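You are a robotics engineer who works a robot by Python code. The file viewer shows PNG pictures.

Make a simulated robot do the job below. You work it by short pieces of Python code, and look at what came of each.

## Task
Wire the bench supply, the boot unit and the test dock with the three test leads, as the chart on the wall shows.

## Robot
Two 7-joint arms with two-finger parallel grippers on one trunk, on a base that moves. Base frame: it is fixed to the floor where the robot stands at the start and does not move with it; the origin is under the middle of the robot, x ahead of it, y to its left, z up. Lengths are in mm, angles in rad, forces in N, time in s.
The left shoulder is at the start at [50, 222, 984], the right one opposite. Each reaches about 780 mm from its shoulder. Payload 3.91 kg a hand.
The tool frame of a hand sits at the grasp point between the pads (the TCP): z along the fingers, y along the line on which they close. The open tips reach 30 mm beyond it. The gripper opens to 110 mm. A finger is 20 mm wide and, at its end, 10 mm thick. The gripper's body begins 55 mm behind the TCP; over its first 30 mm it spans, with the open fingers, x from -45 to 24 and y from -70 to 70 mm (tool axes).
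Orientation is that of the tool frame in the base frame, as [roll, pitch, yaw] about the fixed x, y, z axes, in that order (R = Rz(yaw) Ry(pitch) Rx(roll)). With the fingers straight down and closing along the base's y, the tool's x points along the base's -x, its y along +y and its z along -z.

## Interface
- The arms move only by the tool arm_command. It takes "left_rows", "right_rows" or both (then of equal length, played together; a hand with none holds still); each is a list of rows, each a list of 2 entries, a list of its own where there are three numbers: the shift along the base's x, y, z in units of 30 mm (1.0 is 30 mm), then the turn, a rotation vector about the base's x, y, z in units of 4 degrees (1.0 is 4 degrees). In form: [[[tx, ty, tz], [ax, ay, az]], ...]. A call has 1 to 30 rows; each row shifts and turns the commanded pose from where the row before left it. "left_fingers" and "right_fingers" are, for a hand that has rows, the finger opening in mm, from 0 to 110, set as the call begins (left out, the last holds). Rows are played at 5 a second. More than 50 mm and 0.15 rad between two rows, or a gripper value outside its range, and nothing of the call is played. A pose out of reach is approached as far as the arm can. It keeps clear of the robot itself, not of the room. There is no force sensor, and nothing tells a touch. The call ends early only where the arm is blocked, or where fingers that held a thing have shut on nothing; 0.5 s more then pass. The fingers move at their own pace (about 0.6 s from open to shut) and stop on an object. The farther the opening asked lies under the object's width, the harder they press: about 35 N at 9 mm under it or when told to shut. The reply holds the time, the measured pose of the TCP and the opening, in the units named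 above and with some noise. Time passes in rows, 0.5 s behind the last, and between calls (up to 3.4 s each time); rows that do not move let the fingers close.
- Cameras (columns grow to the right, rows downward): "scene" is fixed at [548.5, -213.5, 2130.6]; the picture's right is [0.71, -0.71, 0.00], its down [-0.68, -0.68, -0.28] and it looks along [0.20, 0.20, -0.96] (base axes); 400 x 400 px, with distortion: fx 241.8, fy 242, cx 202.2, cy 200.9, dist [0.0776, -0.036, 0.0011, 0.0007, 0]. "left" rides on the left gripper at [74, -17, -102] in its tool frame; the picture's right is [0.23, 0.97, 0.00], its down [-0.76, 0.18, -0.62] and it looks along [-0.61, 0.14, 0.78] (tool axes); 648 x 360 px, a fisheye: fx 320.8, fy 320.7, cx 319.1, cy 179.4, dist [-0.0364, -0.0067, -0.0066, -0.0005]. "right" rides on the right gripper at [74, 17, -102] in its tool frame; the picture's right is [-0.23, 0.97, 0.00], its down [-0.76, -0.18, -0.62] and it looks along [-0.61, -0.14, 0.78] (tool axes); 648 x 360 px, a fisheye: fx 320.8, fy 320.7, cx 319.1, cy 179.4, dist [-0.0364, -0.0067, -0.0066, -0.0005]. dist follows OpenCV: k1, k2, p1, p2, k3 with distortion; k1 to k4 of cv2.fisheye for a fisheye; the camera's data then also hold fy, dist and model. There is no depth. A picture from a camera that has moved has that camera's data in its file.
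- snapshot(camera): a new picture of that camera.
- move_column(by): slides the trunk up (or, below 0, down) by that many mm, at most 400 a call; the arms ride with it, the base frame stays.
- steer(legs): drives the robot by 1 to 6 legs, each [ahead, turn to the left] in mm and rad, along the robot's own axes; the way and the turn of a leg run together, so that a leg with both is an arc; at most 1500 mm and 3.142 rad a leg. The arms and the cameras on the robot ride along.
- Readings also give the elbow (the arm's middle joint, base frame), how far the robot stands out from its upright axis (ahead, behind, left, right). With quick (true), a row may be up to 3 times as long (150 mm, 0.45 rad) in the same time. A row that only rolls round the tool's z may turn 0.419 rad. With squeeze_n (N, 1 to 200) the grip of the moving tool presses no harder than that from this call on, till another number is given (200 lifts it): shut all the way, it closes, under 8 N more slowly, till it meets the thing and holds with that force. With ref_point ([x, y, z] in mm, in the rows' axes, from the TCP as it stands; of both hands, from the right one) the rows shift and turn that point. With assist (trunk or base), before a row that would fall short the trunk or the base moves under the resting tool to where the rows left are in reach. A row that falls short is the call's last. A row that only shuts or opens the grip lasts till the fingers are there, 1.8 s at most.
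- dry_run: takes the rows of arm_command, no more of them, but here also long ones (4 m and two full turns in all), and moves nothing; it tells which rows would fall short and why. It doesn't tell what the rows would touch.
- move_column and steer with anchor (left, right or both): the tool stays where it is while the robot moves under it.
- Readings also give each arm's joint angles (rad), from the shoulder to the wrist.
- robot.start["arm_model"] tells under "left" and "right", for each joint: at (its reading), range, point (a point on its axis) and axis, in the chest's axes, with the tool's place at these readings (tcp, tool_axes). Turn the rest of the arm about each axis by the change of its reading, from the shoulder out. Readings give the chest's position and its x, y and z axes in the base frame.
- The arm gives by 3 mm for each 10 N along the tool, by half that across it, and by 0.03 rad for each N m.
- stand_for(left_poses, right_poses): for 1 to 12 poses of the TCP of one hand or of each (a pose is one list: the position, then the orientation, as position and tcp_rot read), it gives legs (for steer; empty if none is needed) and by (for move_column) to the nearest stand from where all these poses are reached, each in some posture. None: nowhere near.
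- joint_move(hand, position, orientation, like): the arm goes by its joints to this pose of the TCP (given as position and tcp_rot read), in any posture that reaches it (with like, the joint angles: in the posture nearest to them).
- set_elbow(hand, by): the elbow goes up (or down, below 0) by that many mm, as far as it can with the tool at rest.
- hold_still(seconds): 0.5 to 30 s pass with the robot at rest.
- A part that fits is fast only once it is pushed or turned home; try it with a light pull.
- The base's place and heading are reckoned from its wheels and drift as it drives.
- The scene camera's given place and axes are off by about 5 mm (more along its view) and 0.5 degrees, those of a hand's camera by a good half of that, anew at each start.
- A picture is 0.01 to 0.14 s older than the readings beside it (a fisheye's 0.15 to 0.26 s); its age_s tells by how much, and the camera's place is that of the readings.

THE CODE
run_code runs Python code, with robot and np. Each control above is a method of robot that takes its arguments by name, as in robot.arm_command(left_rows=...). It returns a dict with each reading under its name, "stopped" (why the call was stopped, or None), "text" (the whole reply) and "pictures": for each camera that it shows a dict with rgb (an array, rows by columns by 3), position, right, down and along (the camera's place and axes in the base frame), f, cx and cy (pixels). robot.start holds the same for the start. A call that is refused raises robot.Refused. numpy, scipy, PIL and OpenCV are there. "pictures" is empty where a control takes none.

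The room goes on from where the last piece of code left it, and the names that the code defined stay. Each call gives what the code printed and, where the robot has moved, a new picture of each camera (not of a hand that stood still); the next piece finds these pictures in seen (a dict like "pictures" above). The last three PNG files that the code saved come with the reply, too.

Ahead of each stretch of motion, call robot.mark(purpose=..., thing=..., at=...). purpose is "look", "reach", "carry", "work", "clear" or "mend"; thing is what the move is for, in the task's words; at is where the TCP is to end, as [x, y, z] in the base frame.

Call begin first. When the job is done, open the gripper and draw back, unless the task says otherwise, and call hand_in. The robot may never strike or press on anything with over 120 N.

Request:
begin()

```text
The code runs in /workdir/runs/start0.
time: 0.0
left_position: [404.0, -1.1, 1099.6]
left_tcp_rot: [3.141, -0.002, -3.141]
left_gripper_width: 110.1
left_joint angles: [2.182, 0.094, -1.396, 1.117, -1.077, 2.011, -1.95]
left_elbow: [289.1, 232.0, 1158.2]
right_position: [365.5, -290.3, 1094.6]
right_tcp_rot: [-3.14, -0.001, 3.14]
right_gripper_width: 109.8
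right_joint angles: [-0.26, 2.377, 0.744, 1.581, -0.761, 1.829, -2.602]
right_elbow: [120.3, -419.1, 1196.7]
trunk travel left (down, up): [-226.0, 257.0]
robot x, y, heading: [0.0, 4.0, -0.004]
stands out: [449.0, 293.0, 297.0, 493.0]
chest position: [0.4, 0.6, 984.2]
chest axes: [[1.0, 0.0, 0.0], [0.0, 1.0, 0.0], [0.0, 0.0, 1.0]]
at 0 s; pictures: scene, right, left
```

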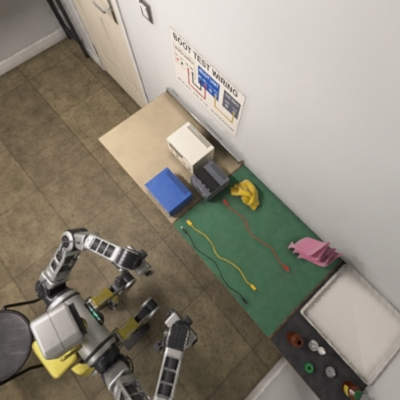

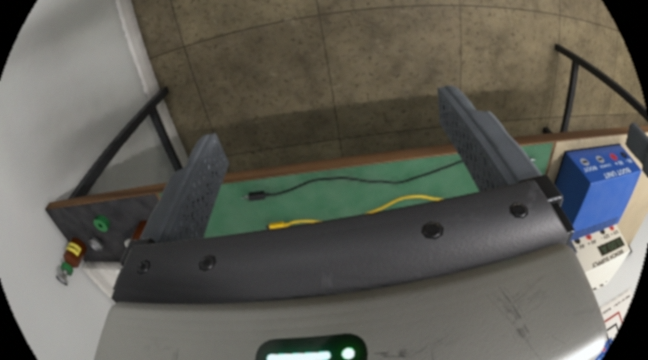

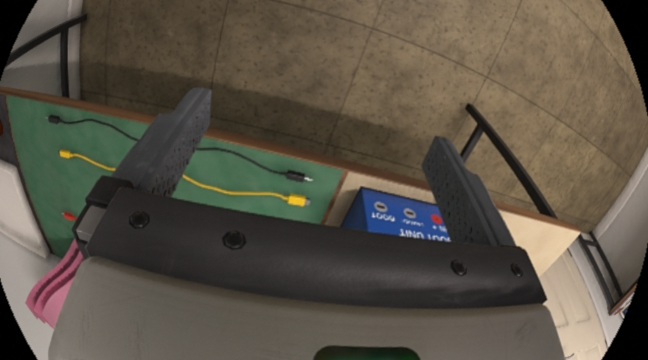

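```python
import cv2, json
from PIL import Image
print({k:v for k,v in robot.start.items() if k not in('pictures','text')})
P=robot.start['pictures']
for k,p in P.items(): print(k,{a:b for a,b in p.items() if a!='rgb'})
def crop(p,x0,y0,x1,y1,s,name):
    im=p['rgb'] if isinstance(p,dict) else p
    im=np.asarray(im).astype(np.uint8)
    Image.fromarray(cv2.resize(im[y0:y1,x0:x1],None,fx=s,fy=s,interpolation=cv2.INTER_CUBIC)).save(name)
ims=[robot.snapshot(camera='scene')['pictures']['scene']['rgb'].astype(float) for i in range(8)]
av=np.mean(ims,0)
crop(av,150,15,270,145,8,'a.png')
crop(av,130,110,330,320,5,'b.png')
crop(P['right'],528,120,648,360,5,'c.png')
```

```text
{'stopped': None, 'time': 0.0, 'left_position': [404.0, -1.1, 1099.6], 'left_tcp_rot': [3.141, -0.002, -3.141], 'left_gripper_width': 110.1, 'left_joint angles': [2.182, 0.094, -1.396, 1.117, -1.077, 2.011, -1.95], 'left_elbow': [289.1, 232.0, 1158.2], 'right_position': [365.5, -290.3, 1094.6], 'right_tcp_rot': [-3.14, -0.001, 3.14], 'right_gripper_width': 109.8, 'right_joint angles': [-0.26, 2.377, 0.744, 1.581, -0.761, 1.829, -2.602], 'right_elbow': [120.3, -419.1, 1196.7], 'trunk travel left (down, up)': [-226.0, 257.0], 'robot x, y, heading': [0.0, 4.0, -0.004], 'stands out': [449.0, 293.0, 297.0, 493.0], 'chest position': [0.4, 0.6, 984.2], 'chest axes': [[1.0, 0.0, 0.0], [0.0, 1.0, 0.0], [0.0, 0.0, 1.0]], 'arm_model': {'left': {'at': [2.18253, 0.0939, -1.39696, 1.11771, -1.07704, 2.00992, -1.95023], 'range': [[-1.15192, 2.96706], [-0.40143, 2.56563], [-2.56563, 2.56563], [0.03491, 2.51327], [-2.86234, 2.86234], [-2.00713, 2.00713], [-3.00197, 3.00197]], 'point': [[50.0, 157.8, 0.0], [50.0, 222.2, 0.0], [122.8, 230.6, 51.0], [292.1, 230.5, 174.0], [337.9, 163.3, 221.8], [403.6, -1.3, 305.1], [403.6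, -1.3, 250.1]], 'axis': [[0.0, -1.0, 0.0], [-0.5743, 0.0, 0.8187], [-0.8151, -0.0938, -0.5717], [0.5789, -0.1723, -0.797], [-0.3355, 0.8406, -0.4253], [0.9288, 0.3706, -0.0001], [0.0, 0.0002, 1.0]], 'slides': [False, False, False, False, False, False, False], 'tcp': [403.6, -1.3, 115.1], 'tool_axes': [[-1.0, -0.0003, 0.0], [-0.0003, 1.0, -0.0002], [0.0, -0.0002, -1.0]]}, 'right': {'at': [-0.25953, 2.37679, 0.74299, 1.58074, -0.76131, 1.82998, -2.60229], 'range': [[-1.15192, 2.96706], [-0.40143, 2.56563], [-2.56563, 2.56563], [0.03491, 2.51327], [-2.86234, 2.86234], [-2.00713, 2.00713], [-3.00197, 3.00197]], 'point': [[50.0, -157.8, 0.0], [50.0, -222.2, 0.0], [66.5, -284.1, 62.3], [121.8, -418.5, 212.8], [202.1, -386.7, 250.5], [364.7, -289.7, 300.7], [364.7, -289.7, 245.7]], 'axis': [[0.0, -1.0, 0.0], [-0.9665, 0.0, 0.2567], [0.1852, -0.6924, 0.6974], [-0.523, 0.5314, 0.6664], [0.8301, 0.495, 0.2567], [-0.5121, 0.8589, -0.0005], [0.0006, -0.0002, -1.0]], 'slides': [False, False, False, False, False, False, False], 'tcp': [364.8, -289.7, 110.7], 'tool_axes': [[-1.0, 0.0017, -0.0006], [0.0017, 1.0, -0.0002], [0.0006, -0.0002, -1.0]]}}}
scene {'position': array([ 548.5, -213.5, 2130.6]), 'right': array([ 0.7055, -0.7087,  0.    ]), 'down': array([-0.6794, -0.6763, -0.2847]), 'along': array([ 0.2018,  0.2009, -0.9586]), 'f': 241.8, 'cx': 202.2, 'cy': 200.9, 'fy': 242.0, 'dist': array([ 0.0776, -0.036 ,  0.0011,  0.0007,  0.    ]), 'model': 'radial', 'age_s': 0.092}
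right {'position': array([ 292.2, -272.1, 1197.3]), 'right': array([2.300e-01, 9.732e-01, 4.000e-04]), 'down': array([ 0.7612, -0.1801,  0.623 ]), 'along': array([ 0.6064, -0.143 , -0.7822]), 'f': 320.8, 'cx': 319.1, 'cy': 179.4, 'fy': 320.7, 'dist': array([-0.0364, -0.0067, -0.0066, -0.0005]), 'model': 'fisheye', 'age_s': 0.188}
left {'position': array([ 329. ,  -18.9, 1200.4]), 'right': array([-2.274e-01,  9.738e-01, -3.000e-04]), 'down': array([0.7615, 0.178 , 0.6233]), 'along': array([ 0.607 ,  0.1415, -0.782 ]), 'f': 320.8, 'cx': 319.1, 'cy': 179.4, 'fy': 320.7, 'dist': array([-0.0364, -0.0067, -0.0066, -0.0005]), 'model': 'fisheye', 'age_s': 0.235}
at 0 s; pictures: a.png, b.png, c.png
```

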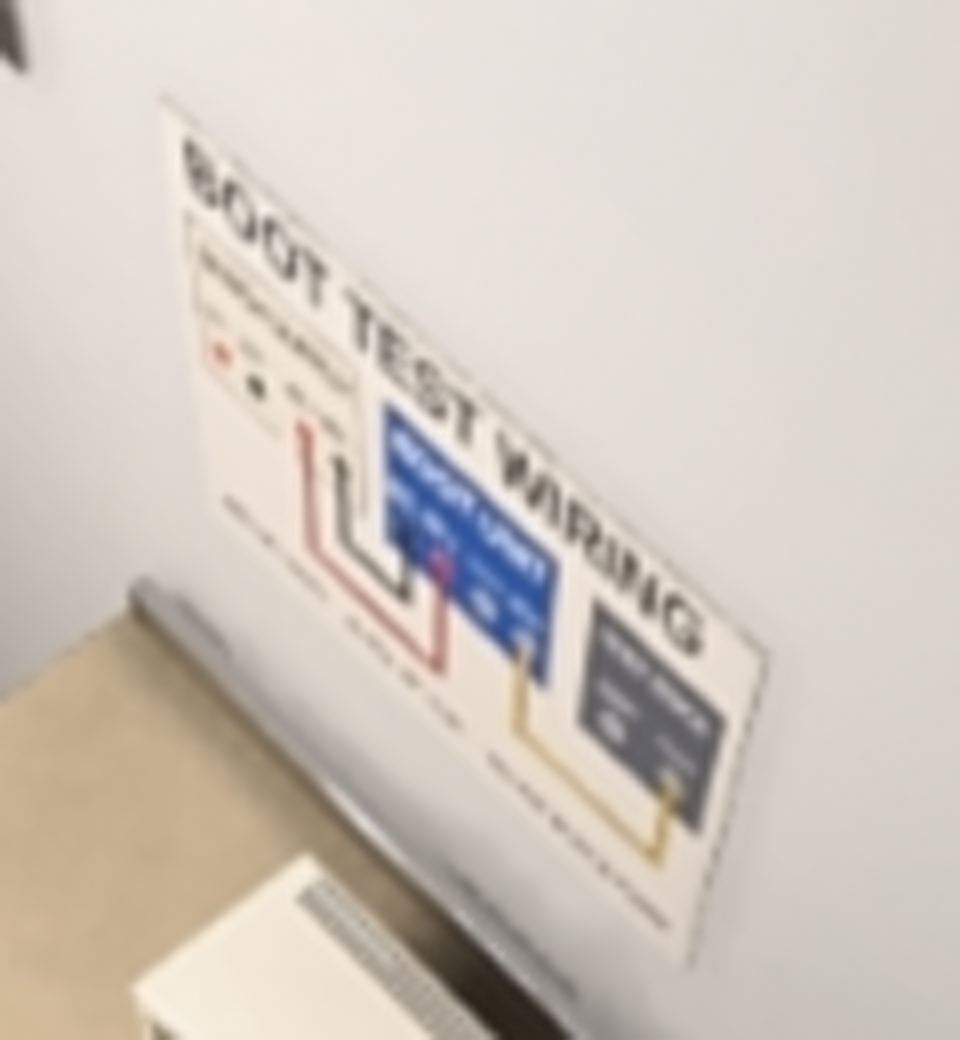

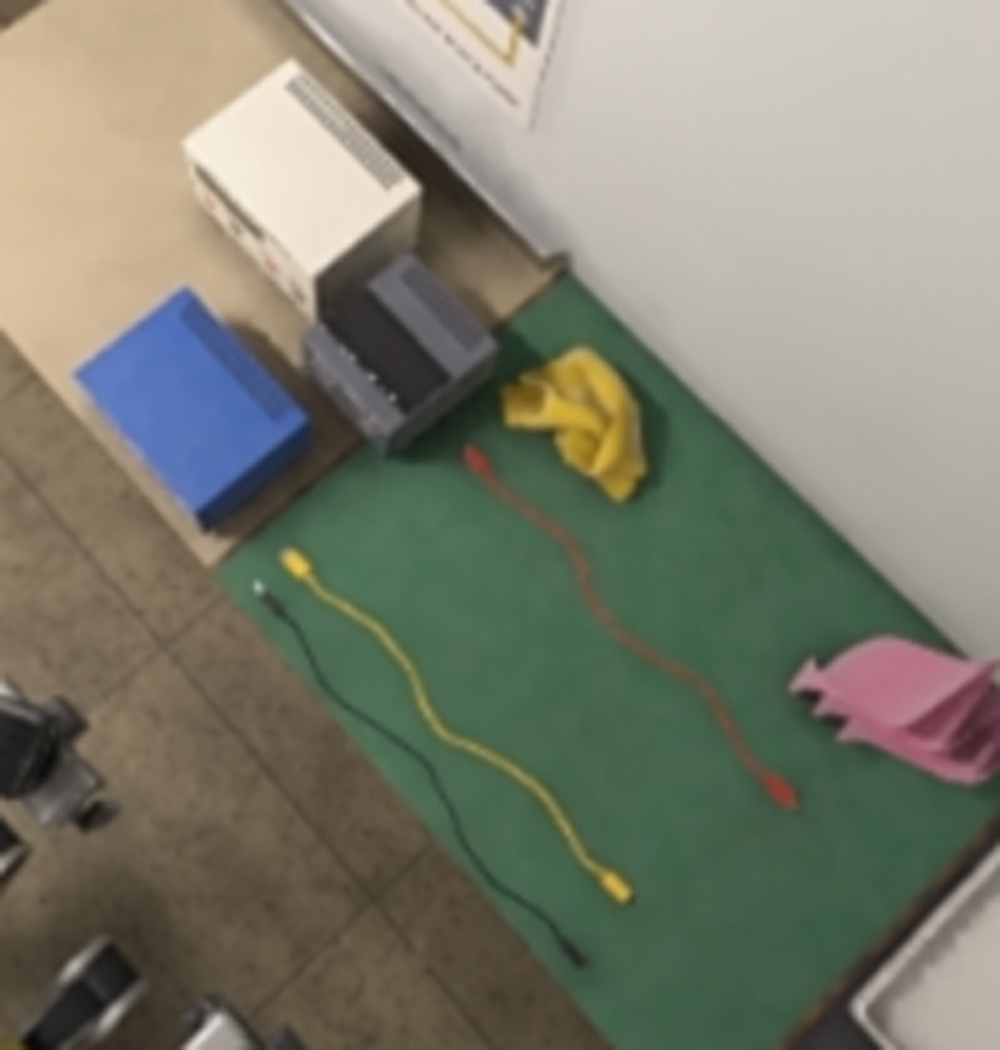

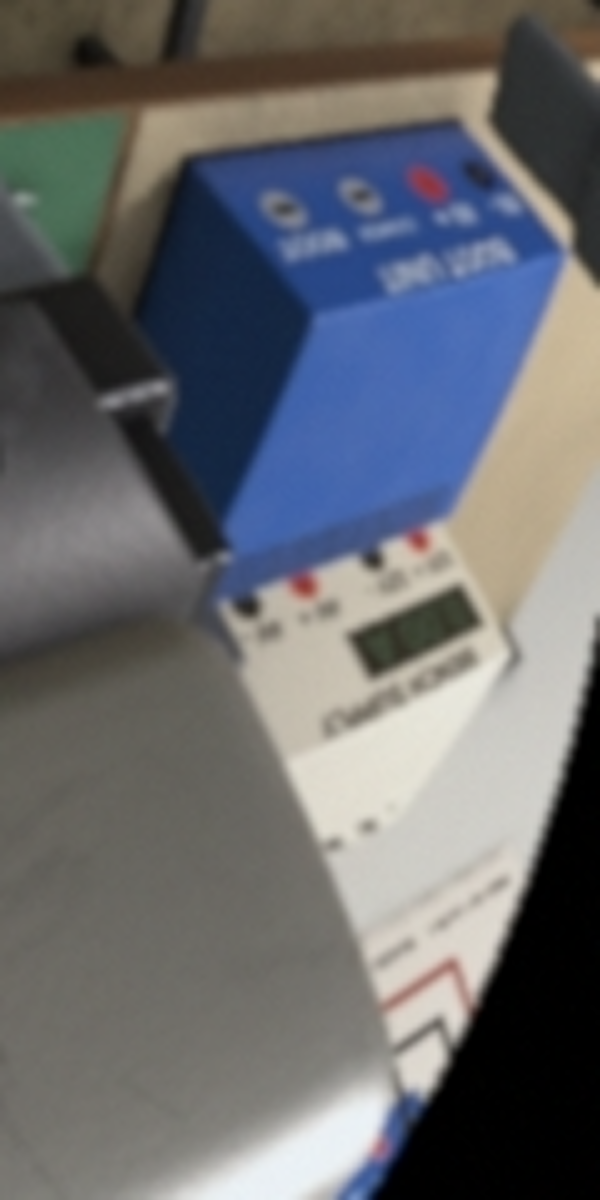

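```python
from scipy.spatial.transform import Rotation as Ro
from scipy.optimize import least_squares
np.set_printoptions(precision=3,suppress=True,linewidth=150)
def camR(p):
    M=np.array([p['right'],p['down'],p['along']],float).T
    U,S,V=np.linalg.svd(M); return U@V
def KK(p): return np.array([[p['f'],0,p['cx']],[0,p['fy'],p['cy']],[0,0,1.]])
def ray(p,uv):
    a=np.array(uv,float).reshape(-1,1,2)
    if p['model']=='fisheye':
        x=(a[:,0,0]-p['cx'])/p['f']; y=(a[:,0,1]-p['cy'])/p['fy']; td=np.hypot(x,y)+1e-12; t=td.copy(); k=p['dist']
        for i in range(30):
            t=t-(t*(1+k[0]*t**2+k[1]*t**4+k[2]*t**6+k[3]*t**8)-td)/(1+3*k[0]*t**2+5*k[1]*t**4+7*k[2]*t**6+9*k[3]*t**8)
        d=np.c_[np.sin(t)*x/td,np.sin(t)*y/td,np.cos(t)]
    else:
        n=cv2.undistortPoints(a,KK(p),np.array(p['dist'],float))[:,0]; d=np.c_[n,np.ones(len(n))]
    d=d@camR(p).T; d/=np.linalg.norm(d,axis=1)[:,None]
    return d[0] if np.ndim(uv)==1 else d
def proj(p,X):
    X=np.array(X,float); c=(X.reshape(-1,3)-p['position'])@camR(p); k=p['dist']
    if p['model']=='fisheye':
        r=np.hypot(c[:,0],c[:,1])+1e-12; t=np.arctan2(r,c[:,2]); td=t*(1+k[0]*t**2+k[1]*t**4+k[2]*t**6+k[3]*t**8)
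        uv=np.c_[p['cx']+p['f']*td*c[:,0]/r,p['cy']+p['fy']*td*c[:,1]/r]
    else:
        x=c[:,0]/c[:,2];y=c[:,1]/c[:,2];r2=x*x+y*y;g=1+k[0]*r2+k[1]*r2**2+k[4]*r2**3
        uv=np.c_[p['cx']+p['f']*(x*g+2*k[2]*x*y+k[3]*(r2+2*x*x)),p['cy']+p['fy']*(y*g+k[2]*(r2+2*y*y)+2*k[3]*x*y)]
    return uv[0] if X.ndim==1 else uv
def tri(*obs):
    A=np.zeros((3,3));b=np.zeros(3)
    for p,uv in obs:
        d=ray(p,uv);M=np.eye(3)-np.outer(d,d);A+=M;b+=M@p['position']
    X=np.linalg.solve(A,b)
    return X,np.array([np.linalg.norm(proj(p,X)-uv) for p,uv in obs])
def onplane(p,uv,z,n=(0,0,1)):
    d=ray(p,uv);n=np.array(n,float);return p['position']+d*(z-p['position']@n)/(d@n)
def snap(c,n=6):
    ps=[robot.snapshot(camera=c)['pictures'][c] for i in range(n)]
    p=dict(ps[-1]);p['rgb']=np.mean([q['rgb'].astype(float) for q in ps],0)
    for k in('position','right','down','along'):p[k]=np.mean([q[k] for q in ps],0)
    return p
def gcrop(p,x0,y0,x1,y1,s,name,step=10,pts=None,gam=1.0):
    x0,y0,x1,y1=[int(v) for v in (x0,y0,x1,y1)]
    im=np.asarray(p['rgb']); x0=max(x0,0);y0=max(y0,0);x1=min(x1,im.shape[1]);y1=min(y1,im.shape[0])
    im=255*(im/255.)**gam
    o=np.clip(cv2.resize(im[y0:y1,x0:x1].astype(np.float32),None,fx=s,fy=s,interpolation=cv2.INTER_CUBIC),0,255).astype(np.uint8).copy()
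    for x in range(-(-x0//step)*step,x1,step):
        X=int((x-x0+.5)*s);cv2.line(o,(X,0),(X,8),(255,255,0),1);cv2.putText(o,str(x),(X-12,20),0,.4,(255,255,0),1)
        for y in range(-(-y0//step)*step,y1,step):
            cv2.circle(o,(X,int((y-y0+.5)*s)),1,(0,255,255),-1)
    for y in range(-(-y0//step)*step,y1,step):
        Y=int((y-y0+.5)*s);cv2.line(o,(0,Y),(8,Y),(255,255,0),1);cv2.putText(o,str(y),(10,Y+4),0,.4,(255,255,0),1)
    if pts is not None:
        for u,v in proj(p,np.array(pts,float).reshape(-1,3)):
            cv2.drawMarker(o,(int((u-x0+.5)*s),int((v-y0+.5)*s)),(255,0,255),cv2.MARKER_CROSS,9,1)
    Image.fromarray(o).save(name)
def ortho(p,o,ex,ey,w,h,res,name=None,gam=1.0):
    u,v=np.meshgrid(np.arange(int(w/res))*res,np.arange(int(h/res))*res)
    X=np.array(o,float)+u.reshape(-1,1)*np.array(ex)+v.reshape(-1,1)*np.array(ey)
    m=proj(p,X).reshape(u.shape+(2,)).astype(np.float32)
    im=np.clip(cv2.remap((255*(np.asarray(p['rgb'])/255.)**gam).astype(np.float32),m[...,0],m[...,1],cv2.INTER_CUBIC),0,255).astype(np.uint8)
    if name: Image.fromarray(im).save(name)
    return im
S0=snap('scene',10);L0=snap('left',10);R0=snap('right',10)
gcrop(S0,135,110,305,315,6,'a.png')
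gcrop(L0,270,150,470,250,6,'b.png')
gcrop(R0,520,130,648,300,7,'c.png')
print(L0['position'],R0['position'])
```

```text
[ 329.   -18.9 1200.4] [ 292.2 -272.1 1197.3]
at 0 s; pictures: a.png, b.png, c.png
```

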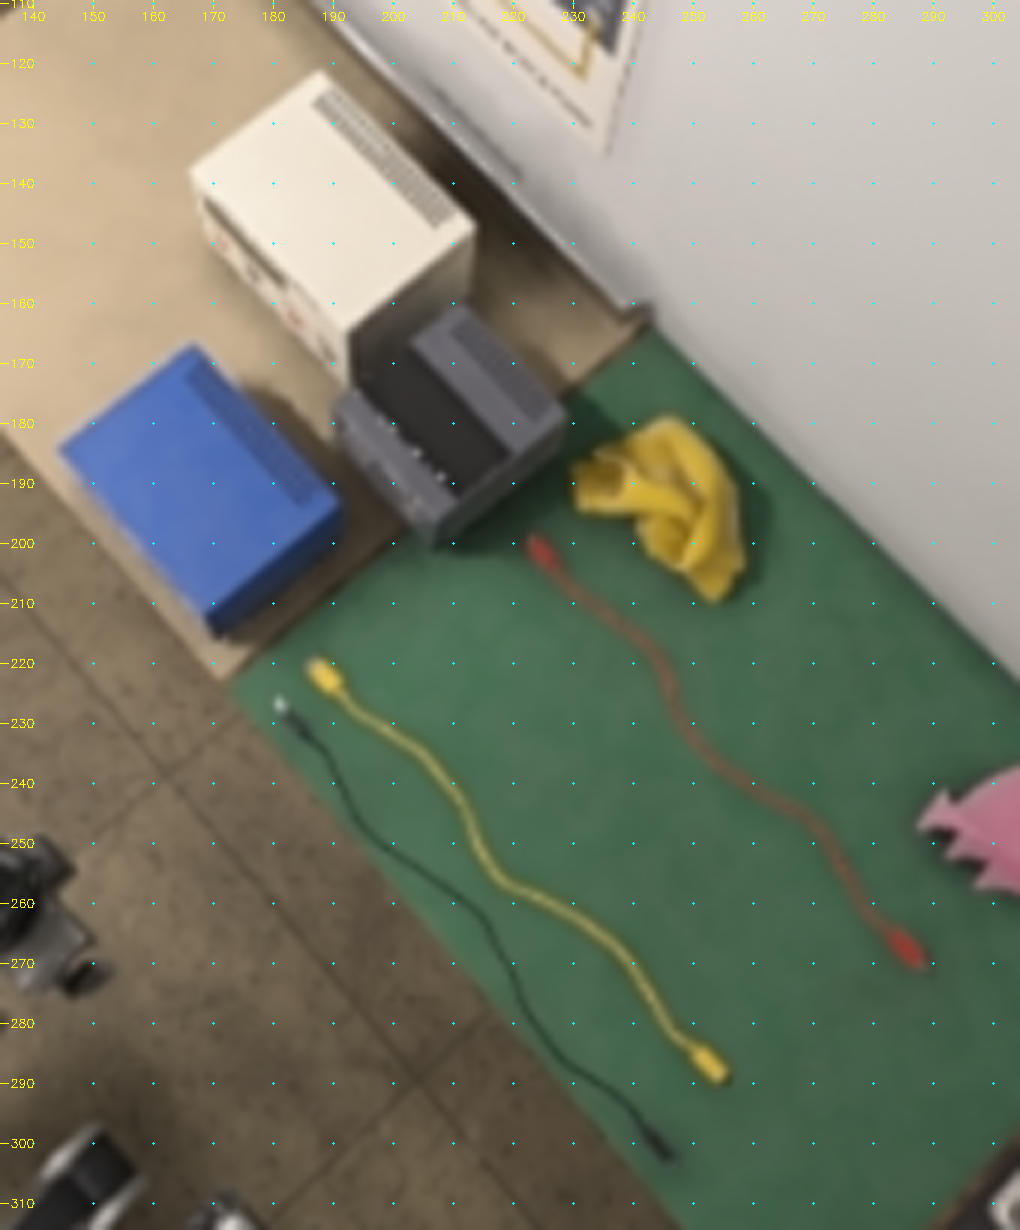

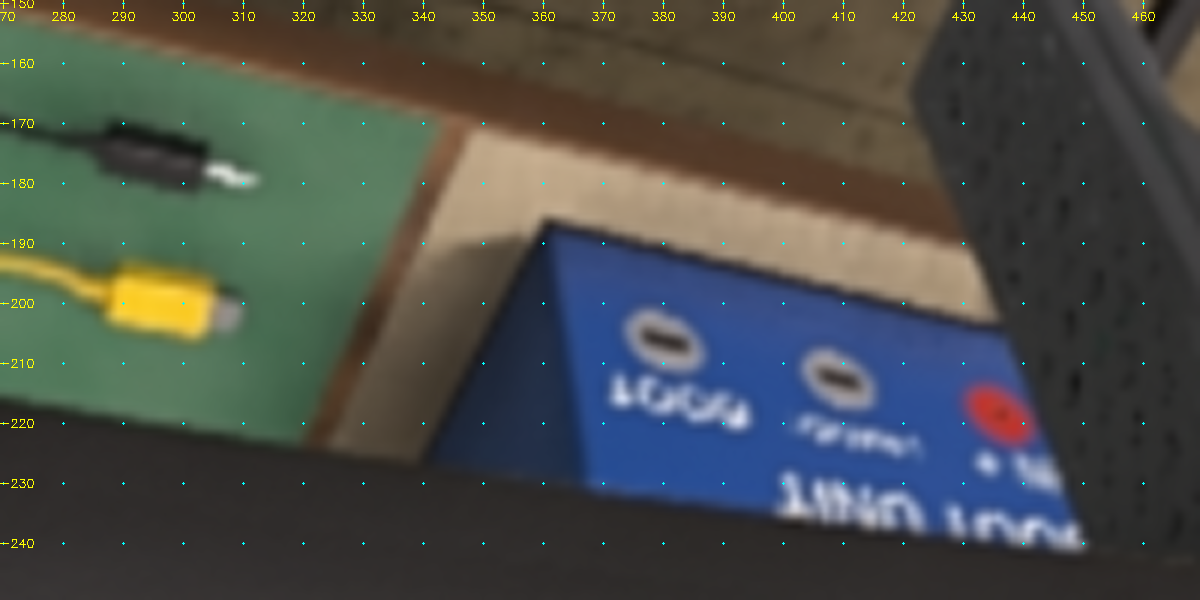

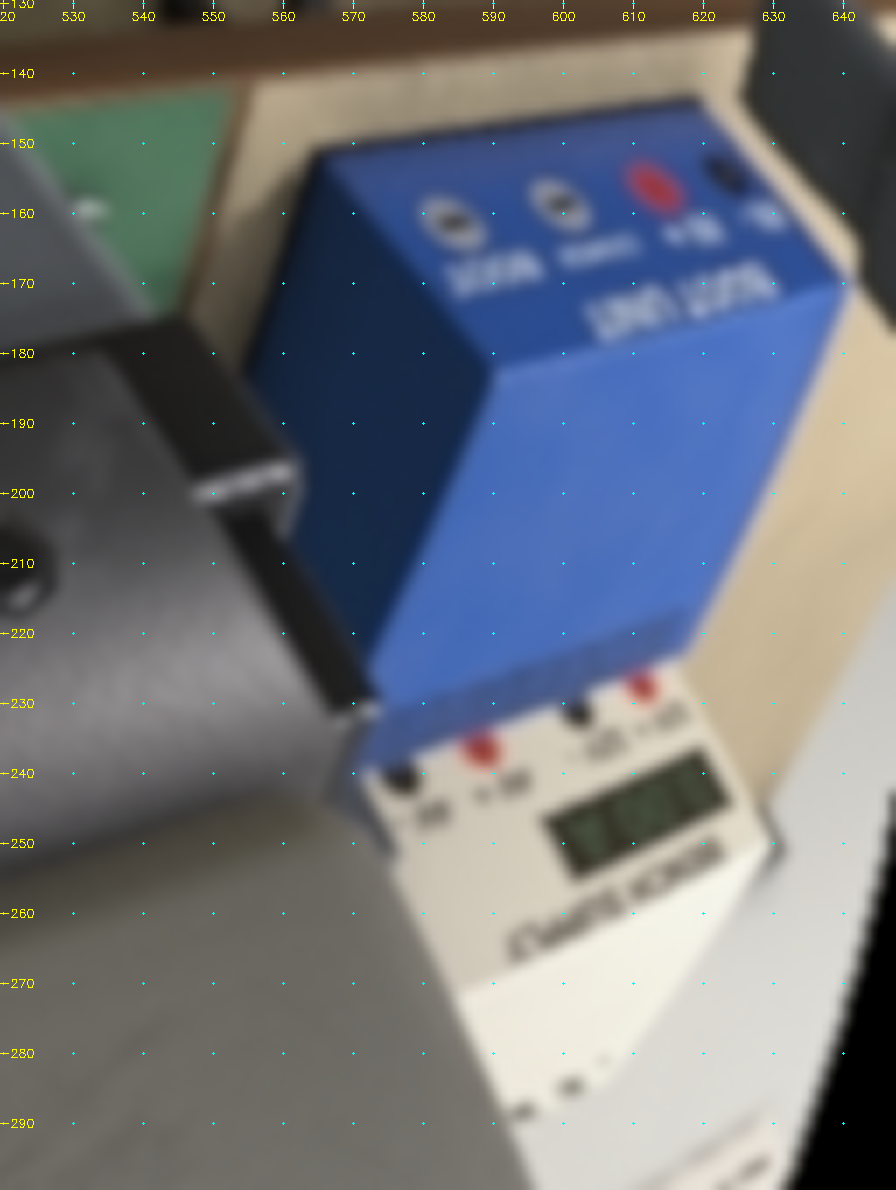

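```python
print('BOOT',tri((L0,(380.3,206.3)),(R0,(584.3,161.4))))
print('CONS',tri((L0,(409.2,212.6)),(R0,(599.6,158.8))))
print('IN+',tri((L0,(436.2,218.4)),(R0,(613.2,156.4))))
print('blue bottom corner',tri((L0,(360.7,186)),(R0,(564.8,150.4))))
print('mat corner',tri((L0,(343,170)),(R0,(552.7,142)),(S0,(172.5,223.5))),tri((L0,(343,170)),(R0,(552.7,142))))
print('blue top',tri((R0,(590.5,182.5)),(S0,(168.5,212.5))),tri((R0,(641,169.5)),(S0,(144.5,184.3))),tri((R0,(618,223)),(S0,(166.7,166.8))))
print('supply top',tri((R0,(630,250)),(S0,(166,138.3))))
gcrop(L0,30,100,130,240,7,'a.png')
gcrop(R0,230,170,330,240,9,'b.png')
```

```text
BOOT (array([637.489, 150.524, 843.172]), array([0.395, 0.332]))
CONS (array([641.142, 202.93 , 842.984]), array([0.526, 0.439]))
IN+ (array([645.344, 257.438, 842.287]), array([0.647, 0.538]))
blue bottom corner (array([633.718, 120.825, 805.782]), array([0.207, 0.178]))
mat corner (array([617.987,  89.895, 794.401]), array([1.712, 0.667, 0.309])) (array([612.172,  85.324, 801.283]), array([0.049, 0.043]))
blue top (array([638.741, 125.345, 897.305]), array([0.033, 0.013])) (array([654.37 , 332.606, 896.453]), array([0.008, 0.004])) (array([808.966, 321.496, 899.783]), array([0.306, 0.155]))
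supply top (array([914.895, 431.329, 939.714]), array([0.555, 0.326]))
at 0 s; pictures: a.png, b.png
```

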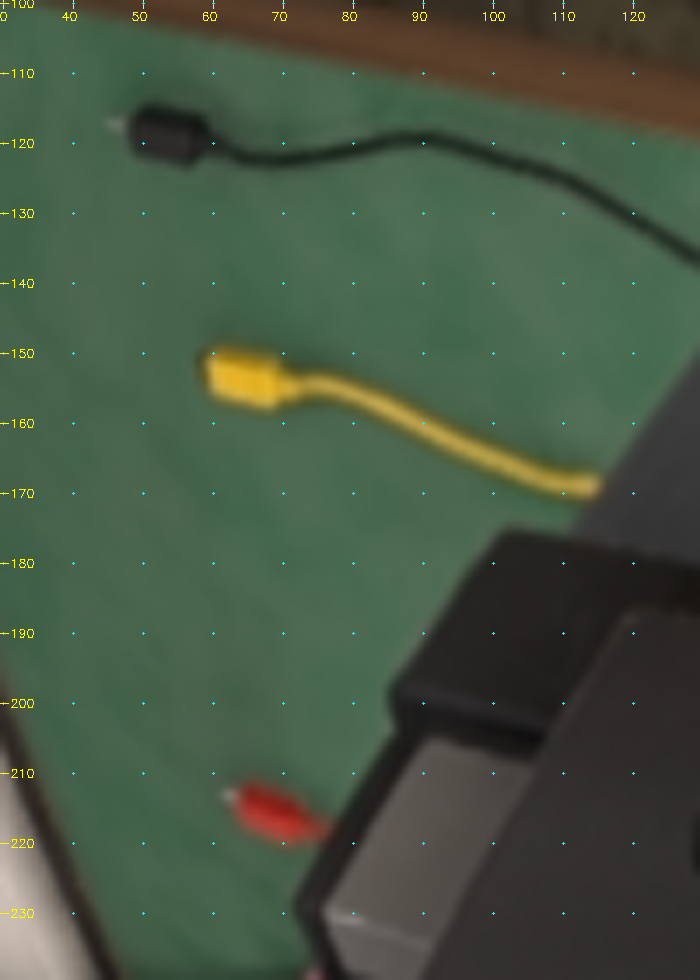

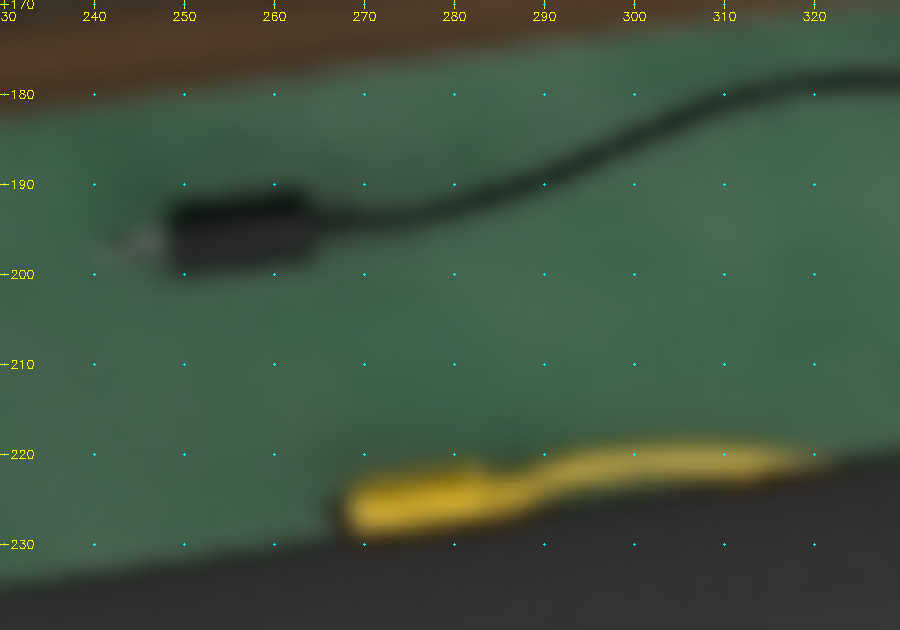

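```python
print(tri((L0,(53.5,119)),(R0,(256.3,195.3))),tri((L0,(53.5,119)),(R0,(256.3,195.3)),(S0,(244,300.3))))
print(tri((L0,(64.5,153.7)),(S0,(252.8,287))),tri((L0,(68,215.5)),(S0,(285.7,267.6))))
print(tri((L0,(295,175.5)),(S0,(184.3,229.8))),tri((L0,(296.3,200)),(S0,(189,222.5))))
def topmap(p,z,x0,x1,y0,y1,res,name,step=50,gam=1.0):
    im=ortho(p,(x1,y1,z),(0,-1,0),(-1,0,0),y1-y0,x1-x0,res,gam=gam).copy()
    for x in range(int(-(-x0//step)*step),int(x1),step):
        v=int(round((x1-x)/res));cv2.putText(im,str(x),(2,v+4),0,.4,(255,255,0),1)
        for y in range(int(-(-y0//step)*step),int(y1),step):
            u=int(round((y1-y)/res));cv2.circle(im,(u,v),1,(0,255,255),-1)
    for y in range(int(-(-y0//step)*step),int(y1),step):
        cv2.putText(im,str(y),(int((y1-y)/res)-14,12),0,.4,(255,255,0),1)
    if name: Image.fromarray(im).save(name)
    return im
topmap(S0,800,550,1250,-650,500,1,'a.png')
topmap(L0,806,560,800,-100,300,.4,'b.png',20)
for uv in [(166,138.3),(188,121),(213.7,147.3),(192.5,165)]: print(onplane(S0,uv,940))
for uv in [(211,160.5),(229,178.5),(221,185),(203,166.5),(190,177),(206,196),(193,174),(210,193)]: print(uv,onplane(S0,uv,880),onplane(S0,uv,860))
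print(onplane(S0,(206.5,200.5),800), onplane(S0,(243,164),800))
ortho(S0,(1230,650,1400),(-.07,-.997,0),(0,0,-1),650,500,.6,'c.png');
```

```text
(array([ 602.084, -450.313,  811.382]), array([0.885, 0.986])) (array([ 605.114, -452.322,  808.208]), array([0.899, 1.259, 0.314]))
(array([ 683.75 , -442.476,  809.1  ]), array([0.47 , 0.215])) (array([ 874.809, -500.548,  810.808]), array([0.952, 0.501]))
(array([640.222,  16.088, 801.282]), array([1.03 , 0.296])) (array([686.663,  26.627, 806.074]), array([0.676, 0.203]))
[913.634 432.542 940.   ]
[1075.995  424.952  940.   ]
[1060.486  207.351  940.   ]
[904.694 214.555 940.   ]
(211, 160.5) [1016.011  181.595  880.   ] [1023.488  187.913  860.   ]
(229, 178.5) [1008.139   34.633  880.   ] [1015.49    38.602  860.   ]
(221, 185) [949.26   39.611 880.   ] [955.669  43.659 860.   ]
(203, 166.5) [957.893 187.725 880.   ] [964.44  194.142 860.   ]
(190, 177) [862.009 194.236 880.   ] [867.023 200.757 860.   ]
(206, 196) [845.945  53.506 880.   ] [850.701  57.776 860.   ]
(193, 174) [886.351 195.223 880.   ] [891.754 201.759 860.   ]
(210, 193) [873.513  50.101 880.   ] [878.711  54.316 860.   ]
[847.705  49.517 800.   ] [1164.255   54.759  800.   ]
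at 0 s; pictures: a.png, b.png, c.png
```

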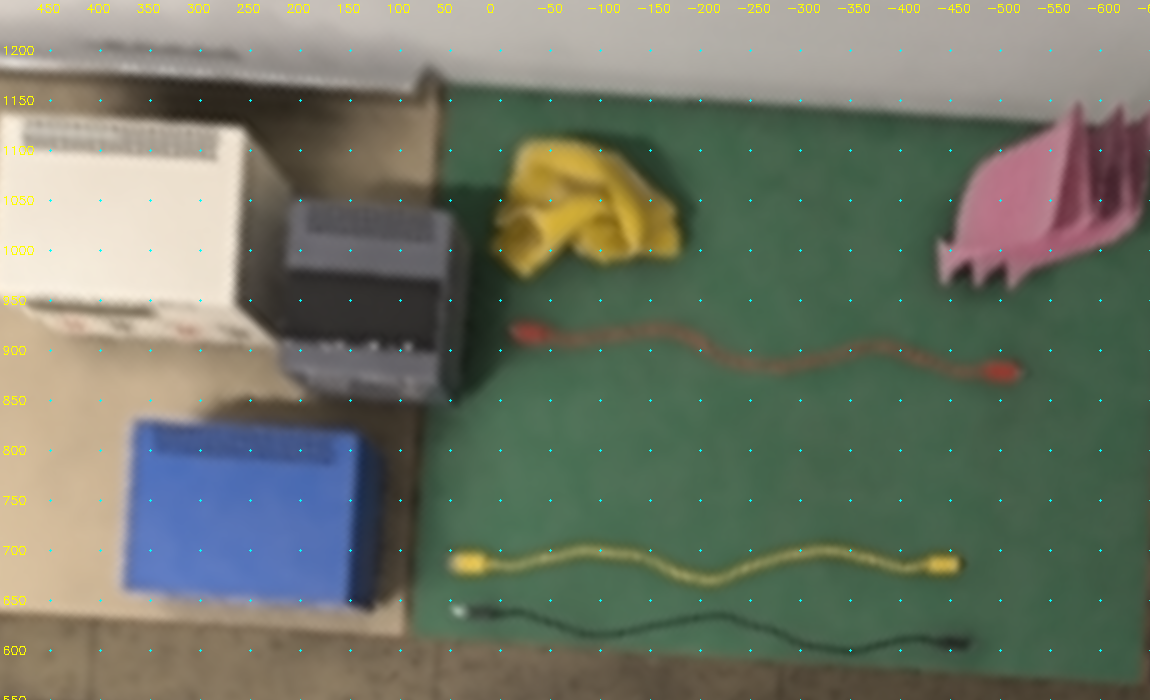

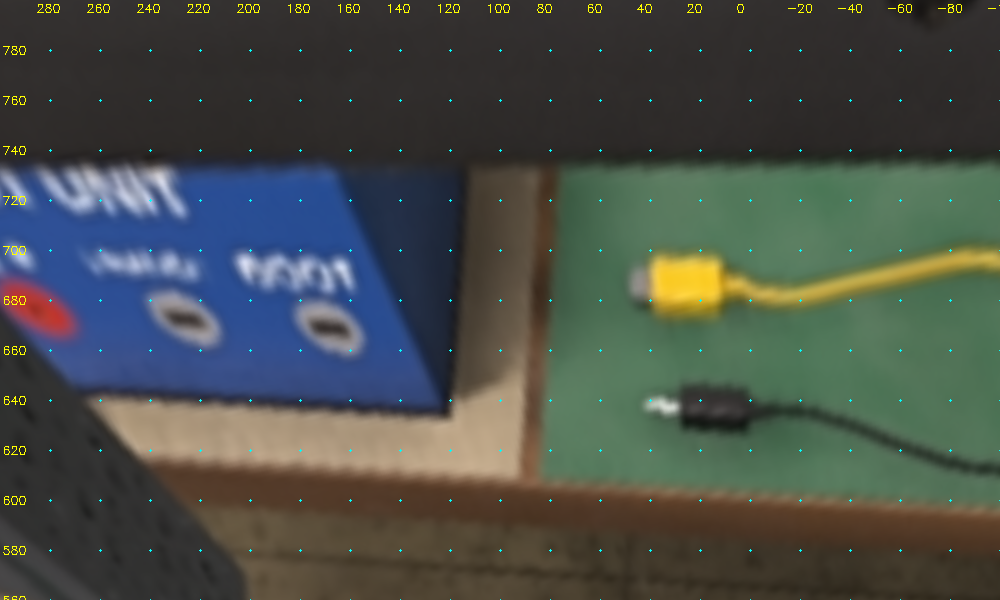

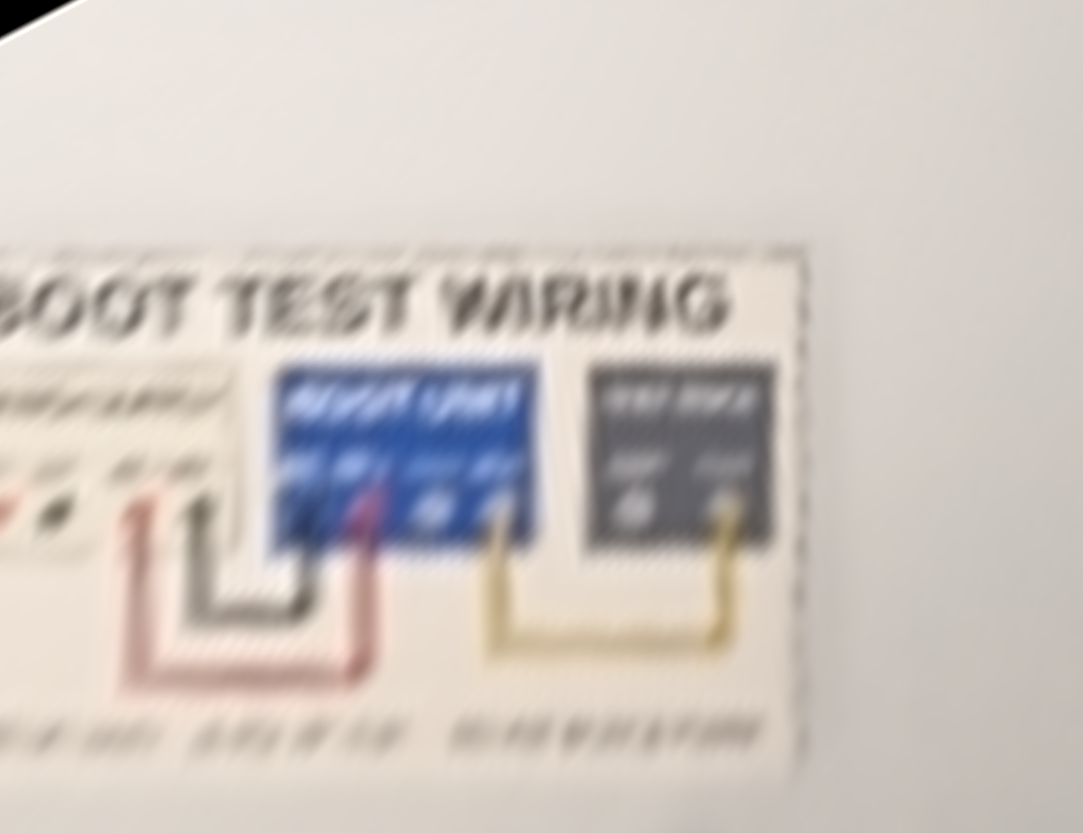

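```python
AM=robot.start['arm_model']
def fk(hand,q,full=False):
    m=AM[hand];R=np.eye(3);t=np.zeros(3);pts=[]
    for i in range(7):
        a=np.array(m['axis'][i]);a=a/np.linalg.norm(a);p=np.array(m['point'][i])
        pts.append(R@p+t)
        Ri=Ro.from_rotvec(a*(q[i]-m['at'][i])).as_matrix()
        t=t+R@(p-Ri@p);R=R@Ri
    T=R@np.array(m['tcp'])+t;RT=R@np.array(m['tool_axes']).T
    return (T,RT,np.array(pts)) if full else (T,RT)
Rz=lambda a:Ro.from_euler('z',a,degrees=True).as_matrix()
Ry=lambda a:Ro.from_euler('y',a,degrees=True).as_matrix()
Rx=lambda a:Ro.from_euler('x',a,degrees=True).as_matrix()
DOWN=np.diag([-1.,1,-1])
def Rtool(yaw,tilt): return Rz(yaw)@Ry(-tilt)@DOWN
n_s=np.array([np.cos(np.radians(-3)),np.sin(np.radians(-3)),0])
for uv in [(576.7,240.4),(588.3,236.4),(602,231),(611.3,227.6)]: print(onplane(R0,uv,n_s@[914,432,0],n_s))
print(tri((R0,(588.3,236.4)),(S0,(183.5,162.5))),tri((R0,(611.3,227.6)),(S0,(171.3,150))))
def ik(hand,T,R,q0,w=0.02):
    rg=np.array(AM[hand]['range']);mid=rg.mean(1);hw=(rg[:,1]-rg[:,0])/2
    def f(q):
        t,r=fk(hand,q);return np.r_[(t-T)/100,Ro.from_matrix(r@R.T).as_rotvec(),w*((q-mid)/hw)**3,w*.3*(q-q0)]
    s=least_squares(f,np.clip(q0,rg[:,0]+1e-3,rg[:,1]-1e-3),bounds=(rg[:,0],rg[:,1]),max_nfev=60)
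    return s.x,np.linalg.norm(s.fun[:6]),np.min(np.minimum(s.x-rg[:,0],rg[:,1]-s.x))
tasks=[('rpick',(915,-30,807),90,25),('5V+',(890,292,850),-4,25),('rp2',(840,-130,807),-90,15),('IN+',(628,258,843),-4,15),('bpick',(638,15,807),90,25),('5V-',(888,245,850),-4,25),('bp2',(700,-150,807),-110,15),('IN-',(632,311,843),-4,15),('ypick',(686,25,807),90,25),('dock',(832,85,835),-4,25),('yp2',(700,-380,807),-100,15),('BOOT',(620,151,843),-4,15)]
def test(hand,base,hd,zc,q0):
    q=np.array(q0,float);C=np.array([base[0],base[1],zc])
    for nm,X,yaw,tilt in tasks:
        R=Rtool(yaw,tilt);T=np.array(X)-R[:,2]*25
        q,e,mg=ik(hand,Rz(hd).T@(T-C),Rz(hd).T@R,q)
        print(f'{nm:6s}',q.round(2),round(e,3),round(mg,2),(Rz(hd)@fk(hand,q,True)[2][3]+C).round())
test('right',(235,150),25,1130,[.8,.7,0,1.3,1,-1,0]);print()
test('right',(175,95),45,1130,[.8,.7,0,1.3,1,-1,0]);print()
test('left',(270,-150),-20,1130,[.8,.7,0,1.3,1,-1,0])
crop(S0,0,220,220,400,5,'a.png')
```

```text
[904.057 242.284 842.243]
[906.548 289.81  843.058]
[909.854 352.88  843.039]
[912.287 399.312 844.6  ]
(array([910.127, 296.639, 840.379]), array([0.907, 0.457])) (array([914.28 , 404.774, 842.918]), array([0.708, 0.39 ]))
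rpick  [ 0.96  0.83 -0.64  0.71  1.41 -1.48 -1.46] 0.0 0.52 [ 628. -144. 1022.]
5V+    [ 1.24  0.2  -1.19  0.91  0.73 -1.43  1.17] 0.0 0.58 [ 647.   53. 1042.]
rp2    [ 1.12  1.17 -1.32  1.35  1.22 -1.52  2.21] 0.0 0.49 [ 598. -220. 1075.]
IN+    [ 1.49  0.42 -1.75  1.95  1.19 -1.53  2.09] 0.0 0.48 [ 670.   -5. 1102.]
bpick  [ 0.96  1.62 -1.49  2.22  1.53 -0.76 -0.63] 0.0 0.29 [ 505. -298. 1128.]
5V-    [ 1.36  0.41 -1.48  1.14  0.97 -1.36  1.3 ] 0.0 0.65 [ 666.   -4. 1072.]
bp2    [ 0.97  1.53 -1.35  1.92  1.32 -1.47  2.79] 0.0 0.21 [ 526. -287. 1116.]
IN-    [ 1.49  0.25 -1.74  1.74  1.22 -1.51  2.04] 0.0 0.5 [ 662.   44. 1103.]
ypick  [ 0.99  1.5  -1.43  2.05  1.62 -0.84 -0.71] 0.0 0.47 [ 531. -284. 1110.]
dock   [ 1.16  0.98 -1.37  1.78  0.89 -1.37  1.36] 0.0 0.63 [ 627. -172. 1061.]
yp2    [ 0.84  1.81 -1.46  1.47  1.54 -1.07  1.92] 0.0 0.75 [ 465. -312. 1167.]
BOOT   [ 1.41  0.79 -1.73  2.3   1.07 -1.57  2.06] 0.0 0.22 [ 658. -115. 1092.]

rpick  [ 0.71  1.08 -0.34  0.62  1.45 -1.47 -1.51] 0.0 0.54 [ 628. -133. 1031.]
5V+    [ 1.14  0.48 -0.88  0.88  0.59 -1.46  1.09] 0.0 0.55 [ 633.   63. 1029.]
rp2    [ 0.75  1.49 -1.07  1.31  1.37 -1.4   2.21] 0.0 0.61 [ 602. -210. 1105.]
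IN+    [ 1.39  0.79 -1.62  1.95  1.15 -1.57  2.04] 0.0 0.44 [ 662.  -10. 1089.]
bpick  [ 0.99  1.91 -1.65  2.19  1.67 -0.58 -0.68] 0.0 0.32 [ 523. -278. 1173.]
5V-    [ 1.35  0.75 -1.48  1.11  1.03 -1.31  1.29] 0.0 0.7 [ 661.   -0. 1082.]
bp2    [ 0.89  1.84 -1.45  1.89  1.47 -1.25  2.8 ] 0.001 0.2 [ 542. -265. 1170.]
IN-    [ 1.47  0.62 -1.7   1.74  1.22 -1.51  2.02] 0.0 0.5 [ 656.   42. 1102.]
ypick  [ 1.08  1.81 -1.64  2.02  1.77 -0.68 -0.77] 0.0 0.49 [ 543. -267. 1152.]
dock   [ 1.1   1.32 -1.34  1.76  0.97 -1.27  1.41] 0.0 0.74 [ 628. -167. 1091.]
yp2    [ 0.89  2.05 -1.81  1.43  1.78 -0.88  1.88] 0.0 0.52 [ 493. -288. 1201.]
BOOT   [ 1.32  1.15 -1.62  2.29  1.08 -1.55  2.03] 0.0 0.23 [ 649. -117. 1095.]

rpick  [ 1.18  0.37 -1.09  0.73  0.73 -1.76  2.18] 0.0 0.24 [ 674.   35. 1030.]
5V+    [ 0.01  1.34  0.    1.31  1.34 -1.09  0.03] 0.0 0.92 [ 511.  307. 1063.]
rp2    [ 1.    0.71 -1.04  1.39  1.29 -1.41 -0.68] 0.0 0.6 [ 648.  141. 1010.]
IN+    [ 0.88  2.23 -1.58  2.23  1.45 -0.63  0.37] 0.0 0.29 [ 358.  319. 1235.]
bpick  [ 0.75  0.97 -1.13  2.21  1.03 -2.01  3.  ] 0.062 0.0 [ 597.  218. 1002.]
5V-    [ 0.73  1.51 -0.96  1.46  1.44 -0.91  0.26] 0.0 1.05 [ 523.  310. 1113.]
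bp2    [ 1.09  0.87 -1.37  1.9   1.37 -1.29 -0.58] 0.0 0.61 [ 641.  179. 1038.]
IN-    [ 0.95  2.24 -1.63  2.05  1.66 -0.64  0.05] 0.0 0.33 [ 348.  320. 1227.]
ypick  [ 1.18  1.   -1.56  2.05  1.17 -1.82  3.  ] 0.001 0.0 [ 629.  211. 1062.]
dock   [ 1.05  1.41 -1.34  1.93  1.03 -1.05  0.95] 0.0 0.58 [ 549.  294. 1101.]
yp2    [ 1.25  0.12 -1.49  1.25  1.33 -1.26 -0.28] 0.0 0.52 [ 664.  -41. 1038.]
BOOT   [ 0.97  2.06 -1.55  2.51  1.06 -0.88  0.95] 0.001 0.0 [ 392.  332. 1200.]
at 0 s; pictures: a.png
```

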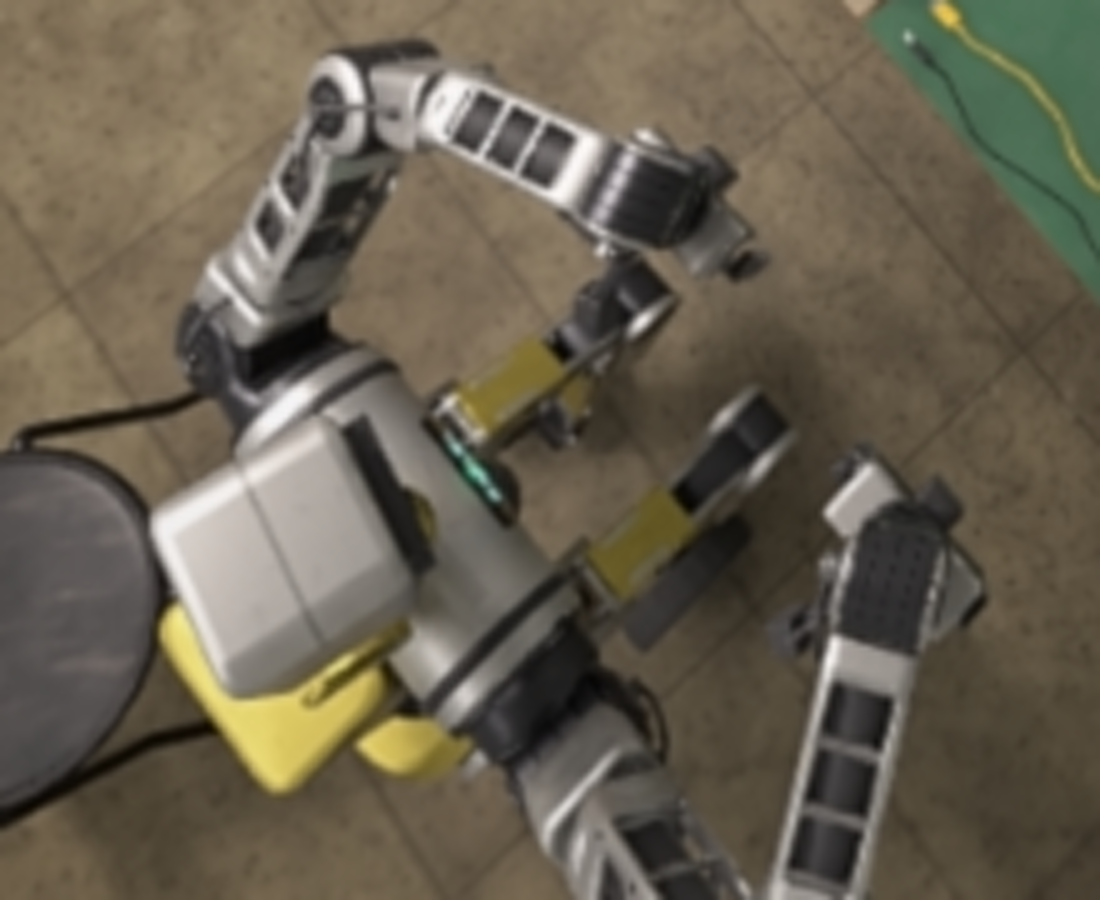

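```python
for z in(450,650): print([onplane(S0,uv,z).round() for uv in[(31,335),(20,313),(25,360)]])
print([onplane(S0,uv,0).round() for uv in[(40,300),(43,364)]])
hd=36;C=np.array([192,121,1100.])
test('right',C[:2],hd,C[2],[.8,.7,0,1.3,1,-1,0])
R=Rtool(90,25);T=np.array([895,-70,960.])
q1,e,mg=ik('right',Rz(hd).T@(T-C),Rz(hd).T@R,np.array([1,1,-.9,1,1.4,-1.4,-1.4]));print(q1,e,mg)
q0=np.array(AM['right']['at'])
for s in np.linspace(0,1,9):
    t,r,pp=fk('right',q0+(q1-q0)*s,True);print((Rz(hd)@t+C).round(),(Rz(hd)@r[:,2]).round(2),(Rz(hd)@pp[3]+C).round())
print(ik('left',np.array([420,230,115.]),Rtool(-36,38),np.array(AM['left']['at'])))
print(ik('left',np.array([420,180,115.]),Rtool(-25,38),np.array(AM['left']['at'])))
```

```text
[array([-423.,  277.,  450.]), array([-402.,  428.,  450.]), array([-520.,  191.,  450.])]
[array([-307.,  219.,  650.]), array([-289.,  352.,  650.]), array([-393.,  143.,  650.])]
[array([-497.,  570.,    0.]), array([-728.,  182.,    0.])]
rpick  [ 0.94  0.99 -0.56  0.65  1.44 -1.52 -1.46] 0.0 0.49 [ 627. -137. 1013.]
5V+    [ 1.29  0.37 -1.12  0.87  0.75 -1.46  1.12] 0.0 0.55 [ 639.   59. 1029.]
rp2    [ 1.1   1.35 -1.27  1.32  1.3  -1.54  2.19] 0.0 0.47 [ 594. -216. 1067.]
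IN+    [ 1.55  0.63 -1.72  1.95  1.26 -1.55  2.04] 0.0 0.46 [ 661.  -10. 1093.]
bpick  [ 1.12  1.82 -1.58  2.22  1.67 -0.78 -0.67] 0.0 0.29 [ 496. -295. 1124.]
5V-    [ 1.44  0.59 -1.52  1.1   1.06 -1.36  1.26] 0.0 0.65 [ 658.   -1. 1066.]
bp2    [ 0.97  1.73 -1.33  1.9   1.44 -1.44  2.77] 0.0 0.23 [ 522. -281. 1119.]
IN-    [ 1.57  0.46 -1.73  1.74  1.3  -1.52  2.01] 0.0 0.48 [ 653.   40. 1096.]
ypick  [ 1.14  1.7  -1.53  2.05  1.75 -0.85 -0.73] 0.0 0.47 [ 525. -280. 1108.]
dock   [ 1.24  1.17 -1.39  1.76  1.   -1.36  1.35] 0.0 0.64 [ 623. -170. 1061.]
yp2    [ 0.95  1.99 -1.6   1.46  1.63 -1.09  1.89] 0.0 0.58 [ 460. -305. 1159.]
BOOT   [ 1.5   1.   -1.69  2.29  1.18 -1.57  2.01] 0.0 0.22 [ 647. -120. 1085.]
[ 1.369  1.264 -1.104  0.885  1.774 -1.636 -1.304] 0.0003034800832525917 0.37092391199455
[ 657.  101. 1211.] [ 0.  0. -1.] [ 537. -146. 1313.]
[ 694.  120. 1268.] [-0.01  0.65 -0.76] [ 520. -197. 1291.]
[ 763.   79. 1363.] [ 0.2   0.96 -0.17] [ 510. -237. 1256.]
[ 852.  -41. 1420.] [0.54 0.76 0.36] [ 508. -264. 1214.]
[ 937. -186. 1378.] [0.85 0.28 0.45] [ 517. -275. 1170.]
[ 994. -272. 1244.] [ 0.99 -0.08  0.08] [ 534. -272. 1131.]
[1006. -257. 1088.] [ 0.89 -0.08 -0.46] [ 559. -255. 1101.]
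[ 968. -169.  982.] [ 0.52  0.18 -0.83] [ 586. -227. 1086.]
[895. -70. 960.] [ 0.    0.42 -0.91] [ 613. -192. 1087.]
(array([ 2.056,  1.068, -1.216,  1.827, -1.268,  1.596, -2.861]), np.float64(0.0004202640617512152), np.float64(0.1405336032961797))
(array([ 2.18 ,  0.935, -1.348,  1.897, -1.356,  1.559, -2.511]), np.float64(0.00022342417333290576), np.float64(0.4479166104474983))
at 0 s; pictures: none, as the robot has not moved
```

```python
def show(r): print({k:v for k,v in r.items() if k not in('pictures','text','chest axes')})
robot.mark(purpose='reach',thing='red test lead',at=[657,101,1211])
r=robot.move_column(by=120);show(r)
r=robot.steer(legs=[[60,0.63],[172,0]]);show(r);ST=r
```

```text
{'stopped': None, 'time': 2.0, 'left_position': [403.4, -1.1, 1218.5], 'left_tcp_rot': [3.141, -0.002, -3.141], 'left_gripper_width': 110.1, 'left_joint angles': [2.182, 0.094, -1.398, 1.121, -1.077, 2.009, -1.95], 'left_elbow': [293.5, 231.2, 1279.2], 'right_position': [365.2, -288.9, 1213.6], 'right_tcp_rot': [-3.14, -0.001, 3.14], 'right_gripper_width': 109.8, 'right_joint angles': [-0.26, 2.375, 0.742, 1.583, -0.763, 1.827, -2.601], 'right_elbow': [120.0, -418.1, 1314.2], 'trunk travel left (down, up)': [-346.0, 137.0], 'robot x, y, heading': [0.0, 4.0, -0.004], 'stands out': [449.0, 293.0, 298.0, 493.0], 'chest position': [0.1, -0.2, 1104.3]}
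{'stopped': None, 'time': 5.5, 'left_position': [527.1, 359.3, 1219.5], 'left_tcp_rot': [-3.139, -0.001, -2.512], 'left_gripper_width': 110.1, 'left_joint angles': [2.183, 0.093, -1.396, 1.117, -1.077, 2.011, -1.95], 'left_elbow': [302.7, 484.0, 1276.1], 'right_position': [666.9, 104.4, 1213.3], 'right_tcp_rot': [3.141, 0.0, -2.514], 'right_gripper_width': 109.8, 'right_joint angles': [-0.26, 2.375, 0.744, 1.583, -0.763, 1.829, -2.601], 'right_elbow': [545.3, -143.5, 1315.9], 'trunk travel left (down, up)': [-346.0, 137.0], 'robot x, y, heading': [200.4, 122.4, 0.631], 'stands out': [449.0, 293.0, 297.0, 493.0], 'chest position': [200.7, 123.1, 1104.0]}
at 6 s; pictures: scene, right, left
```

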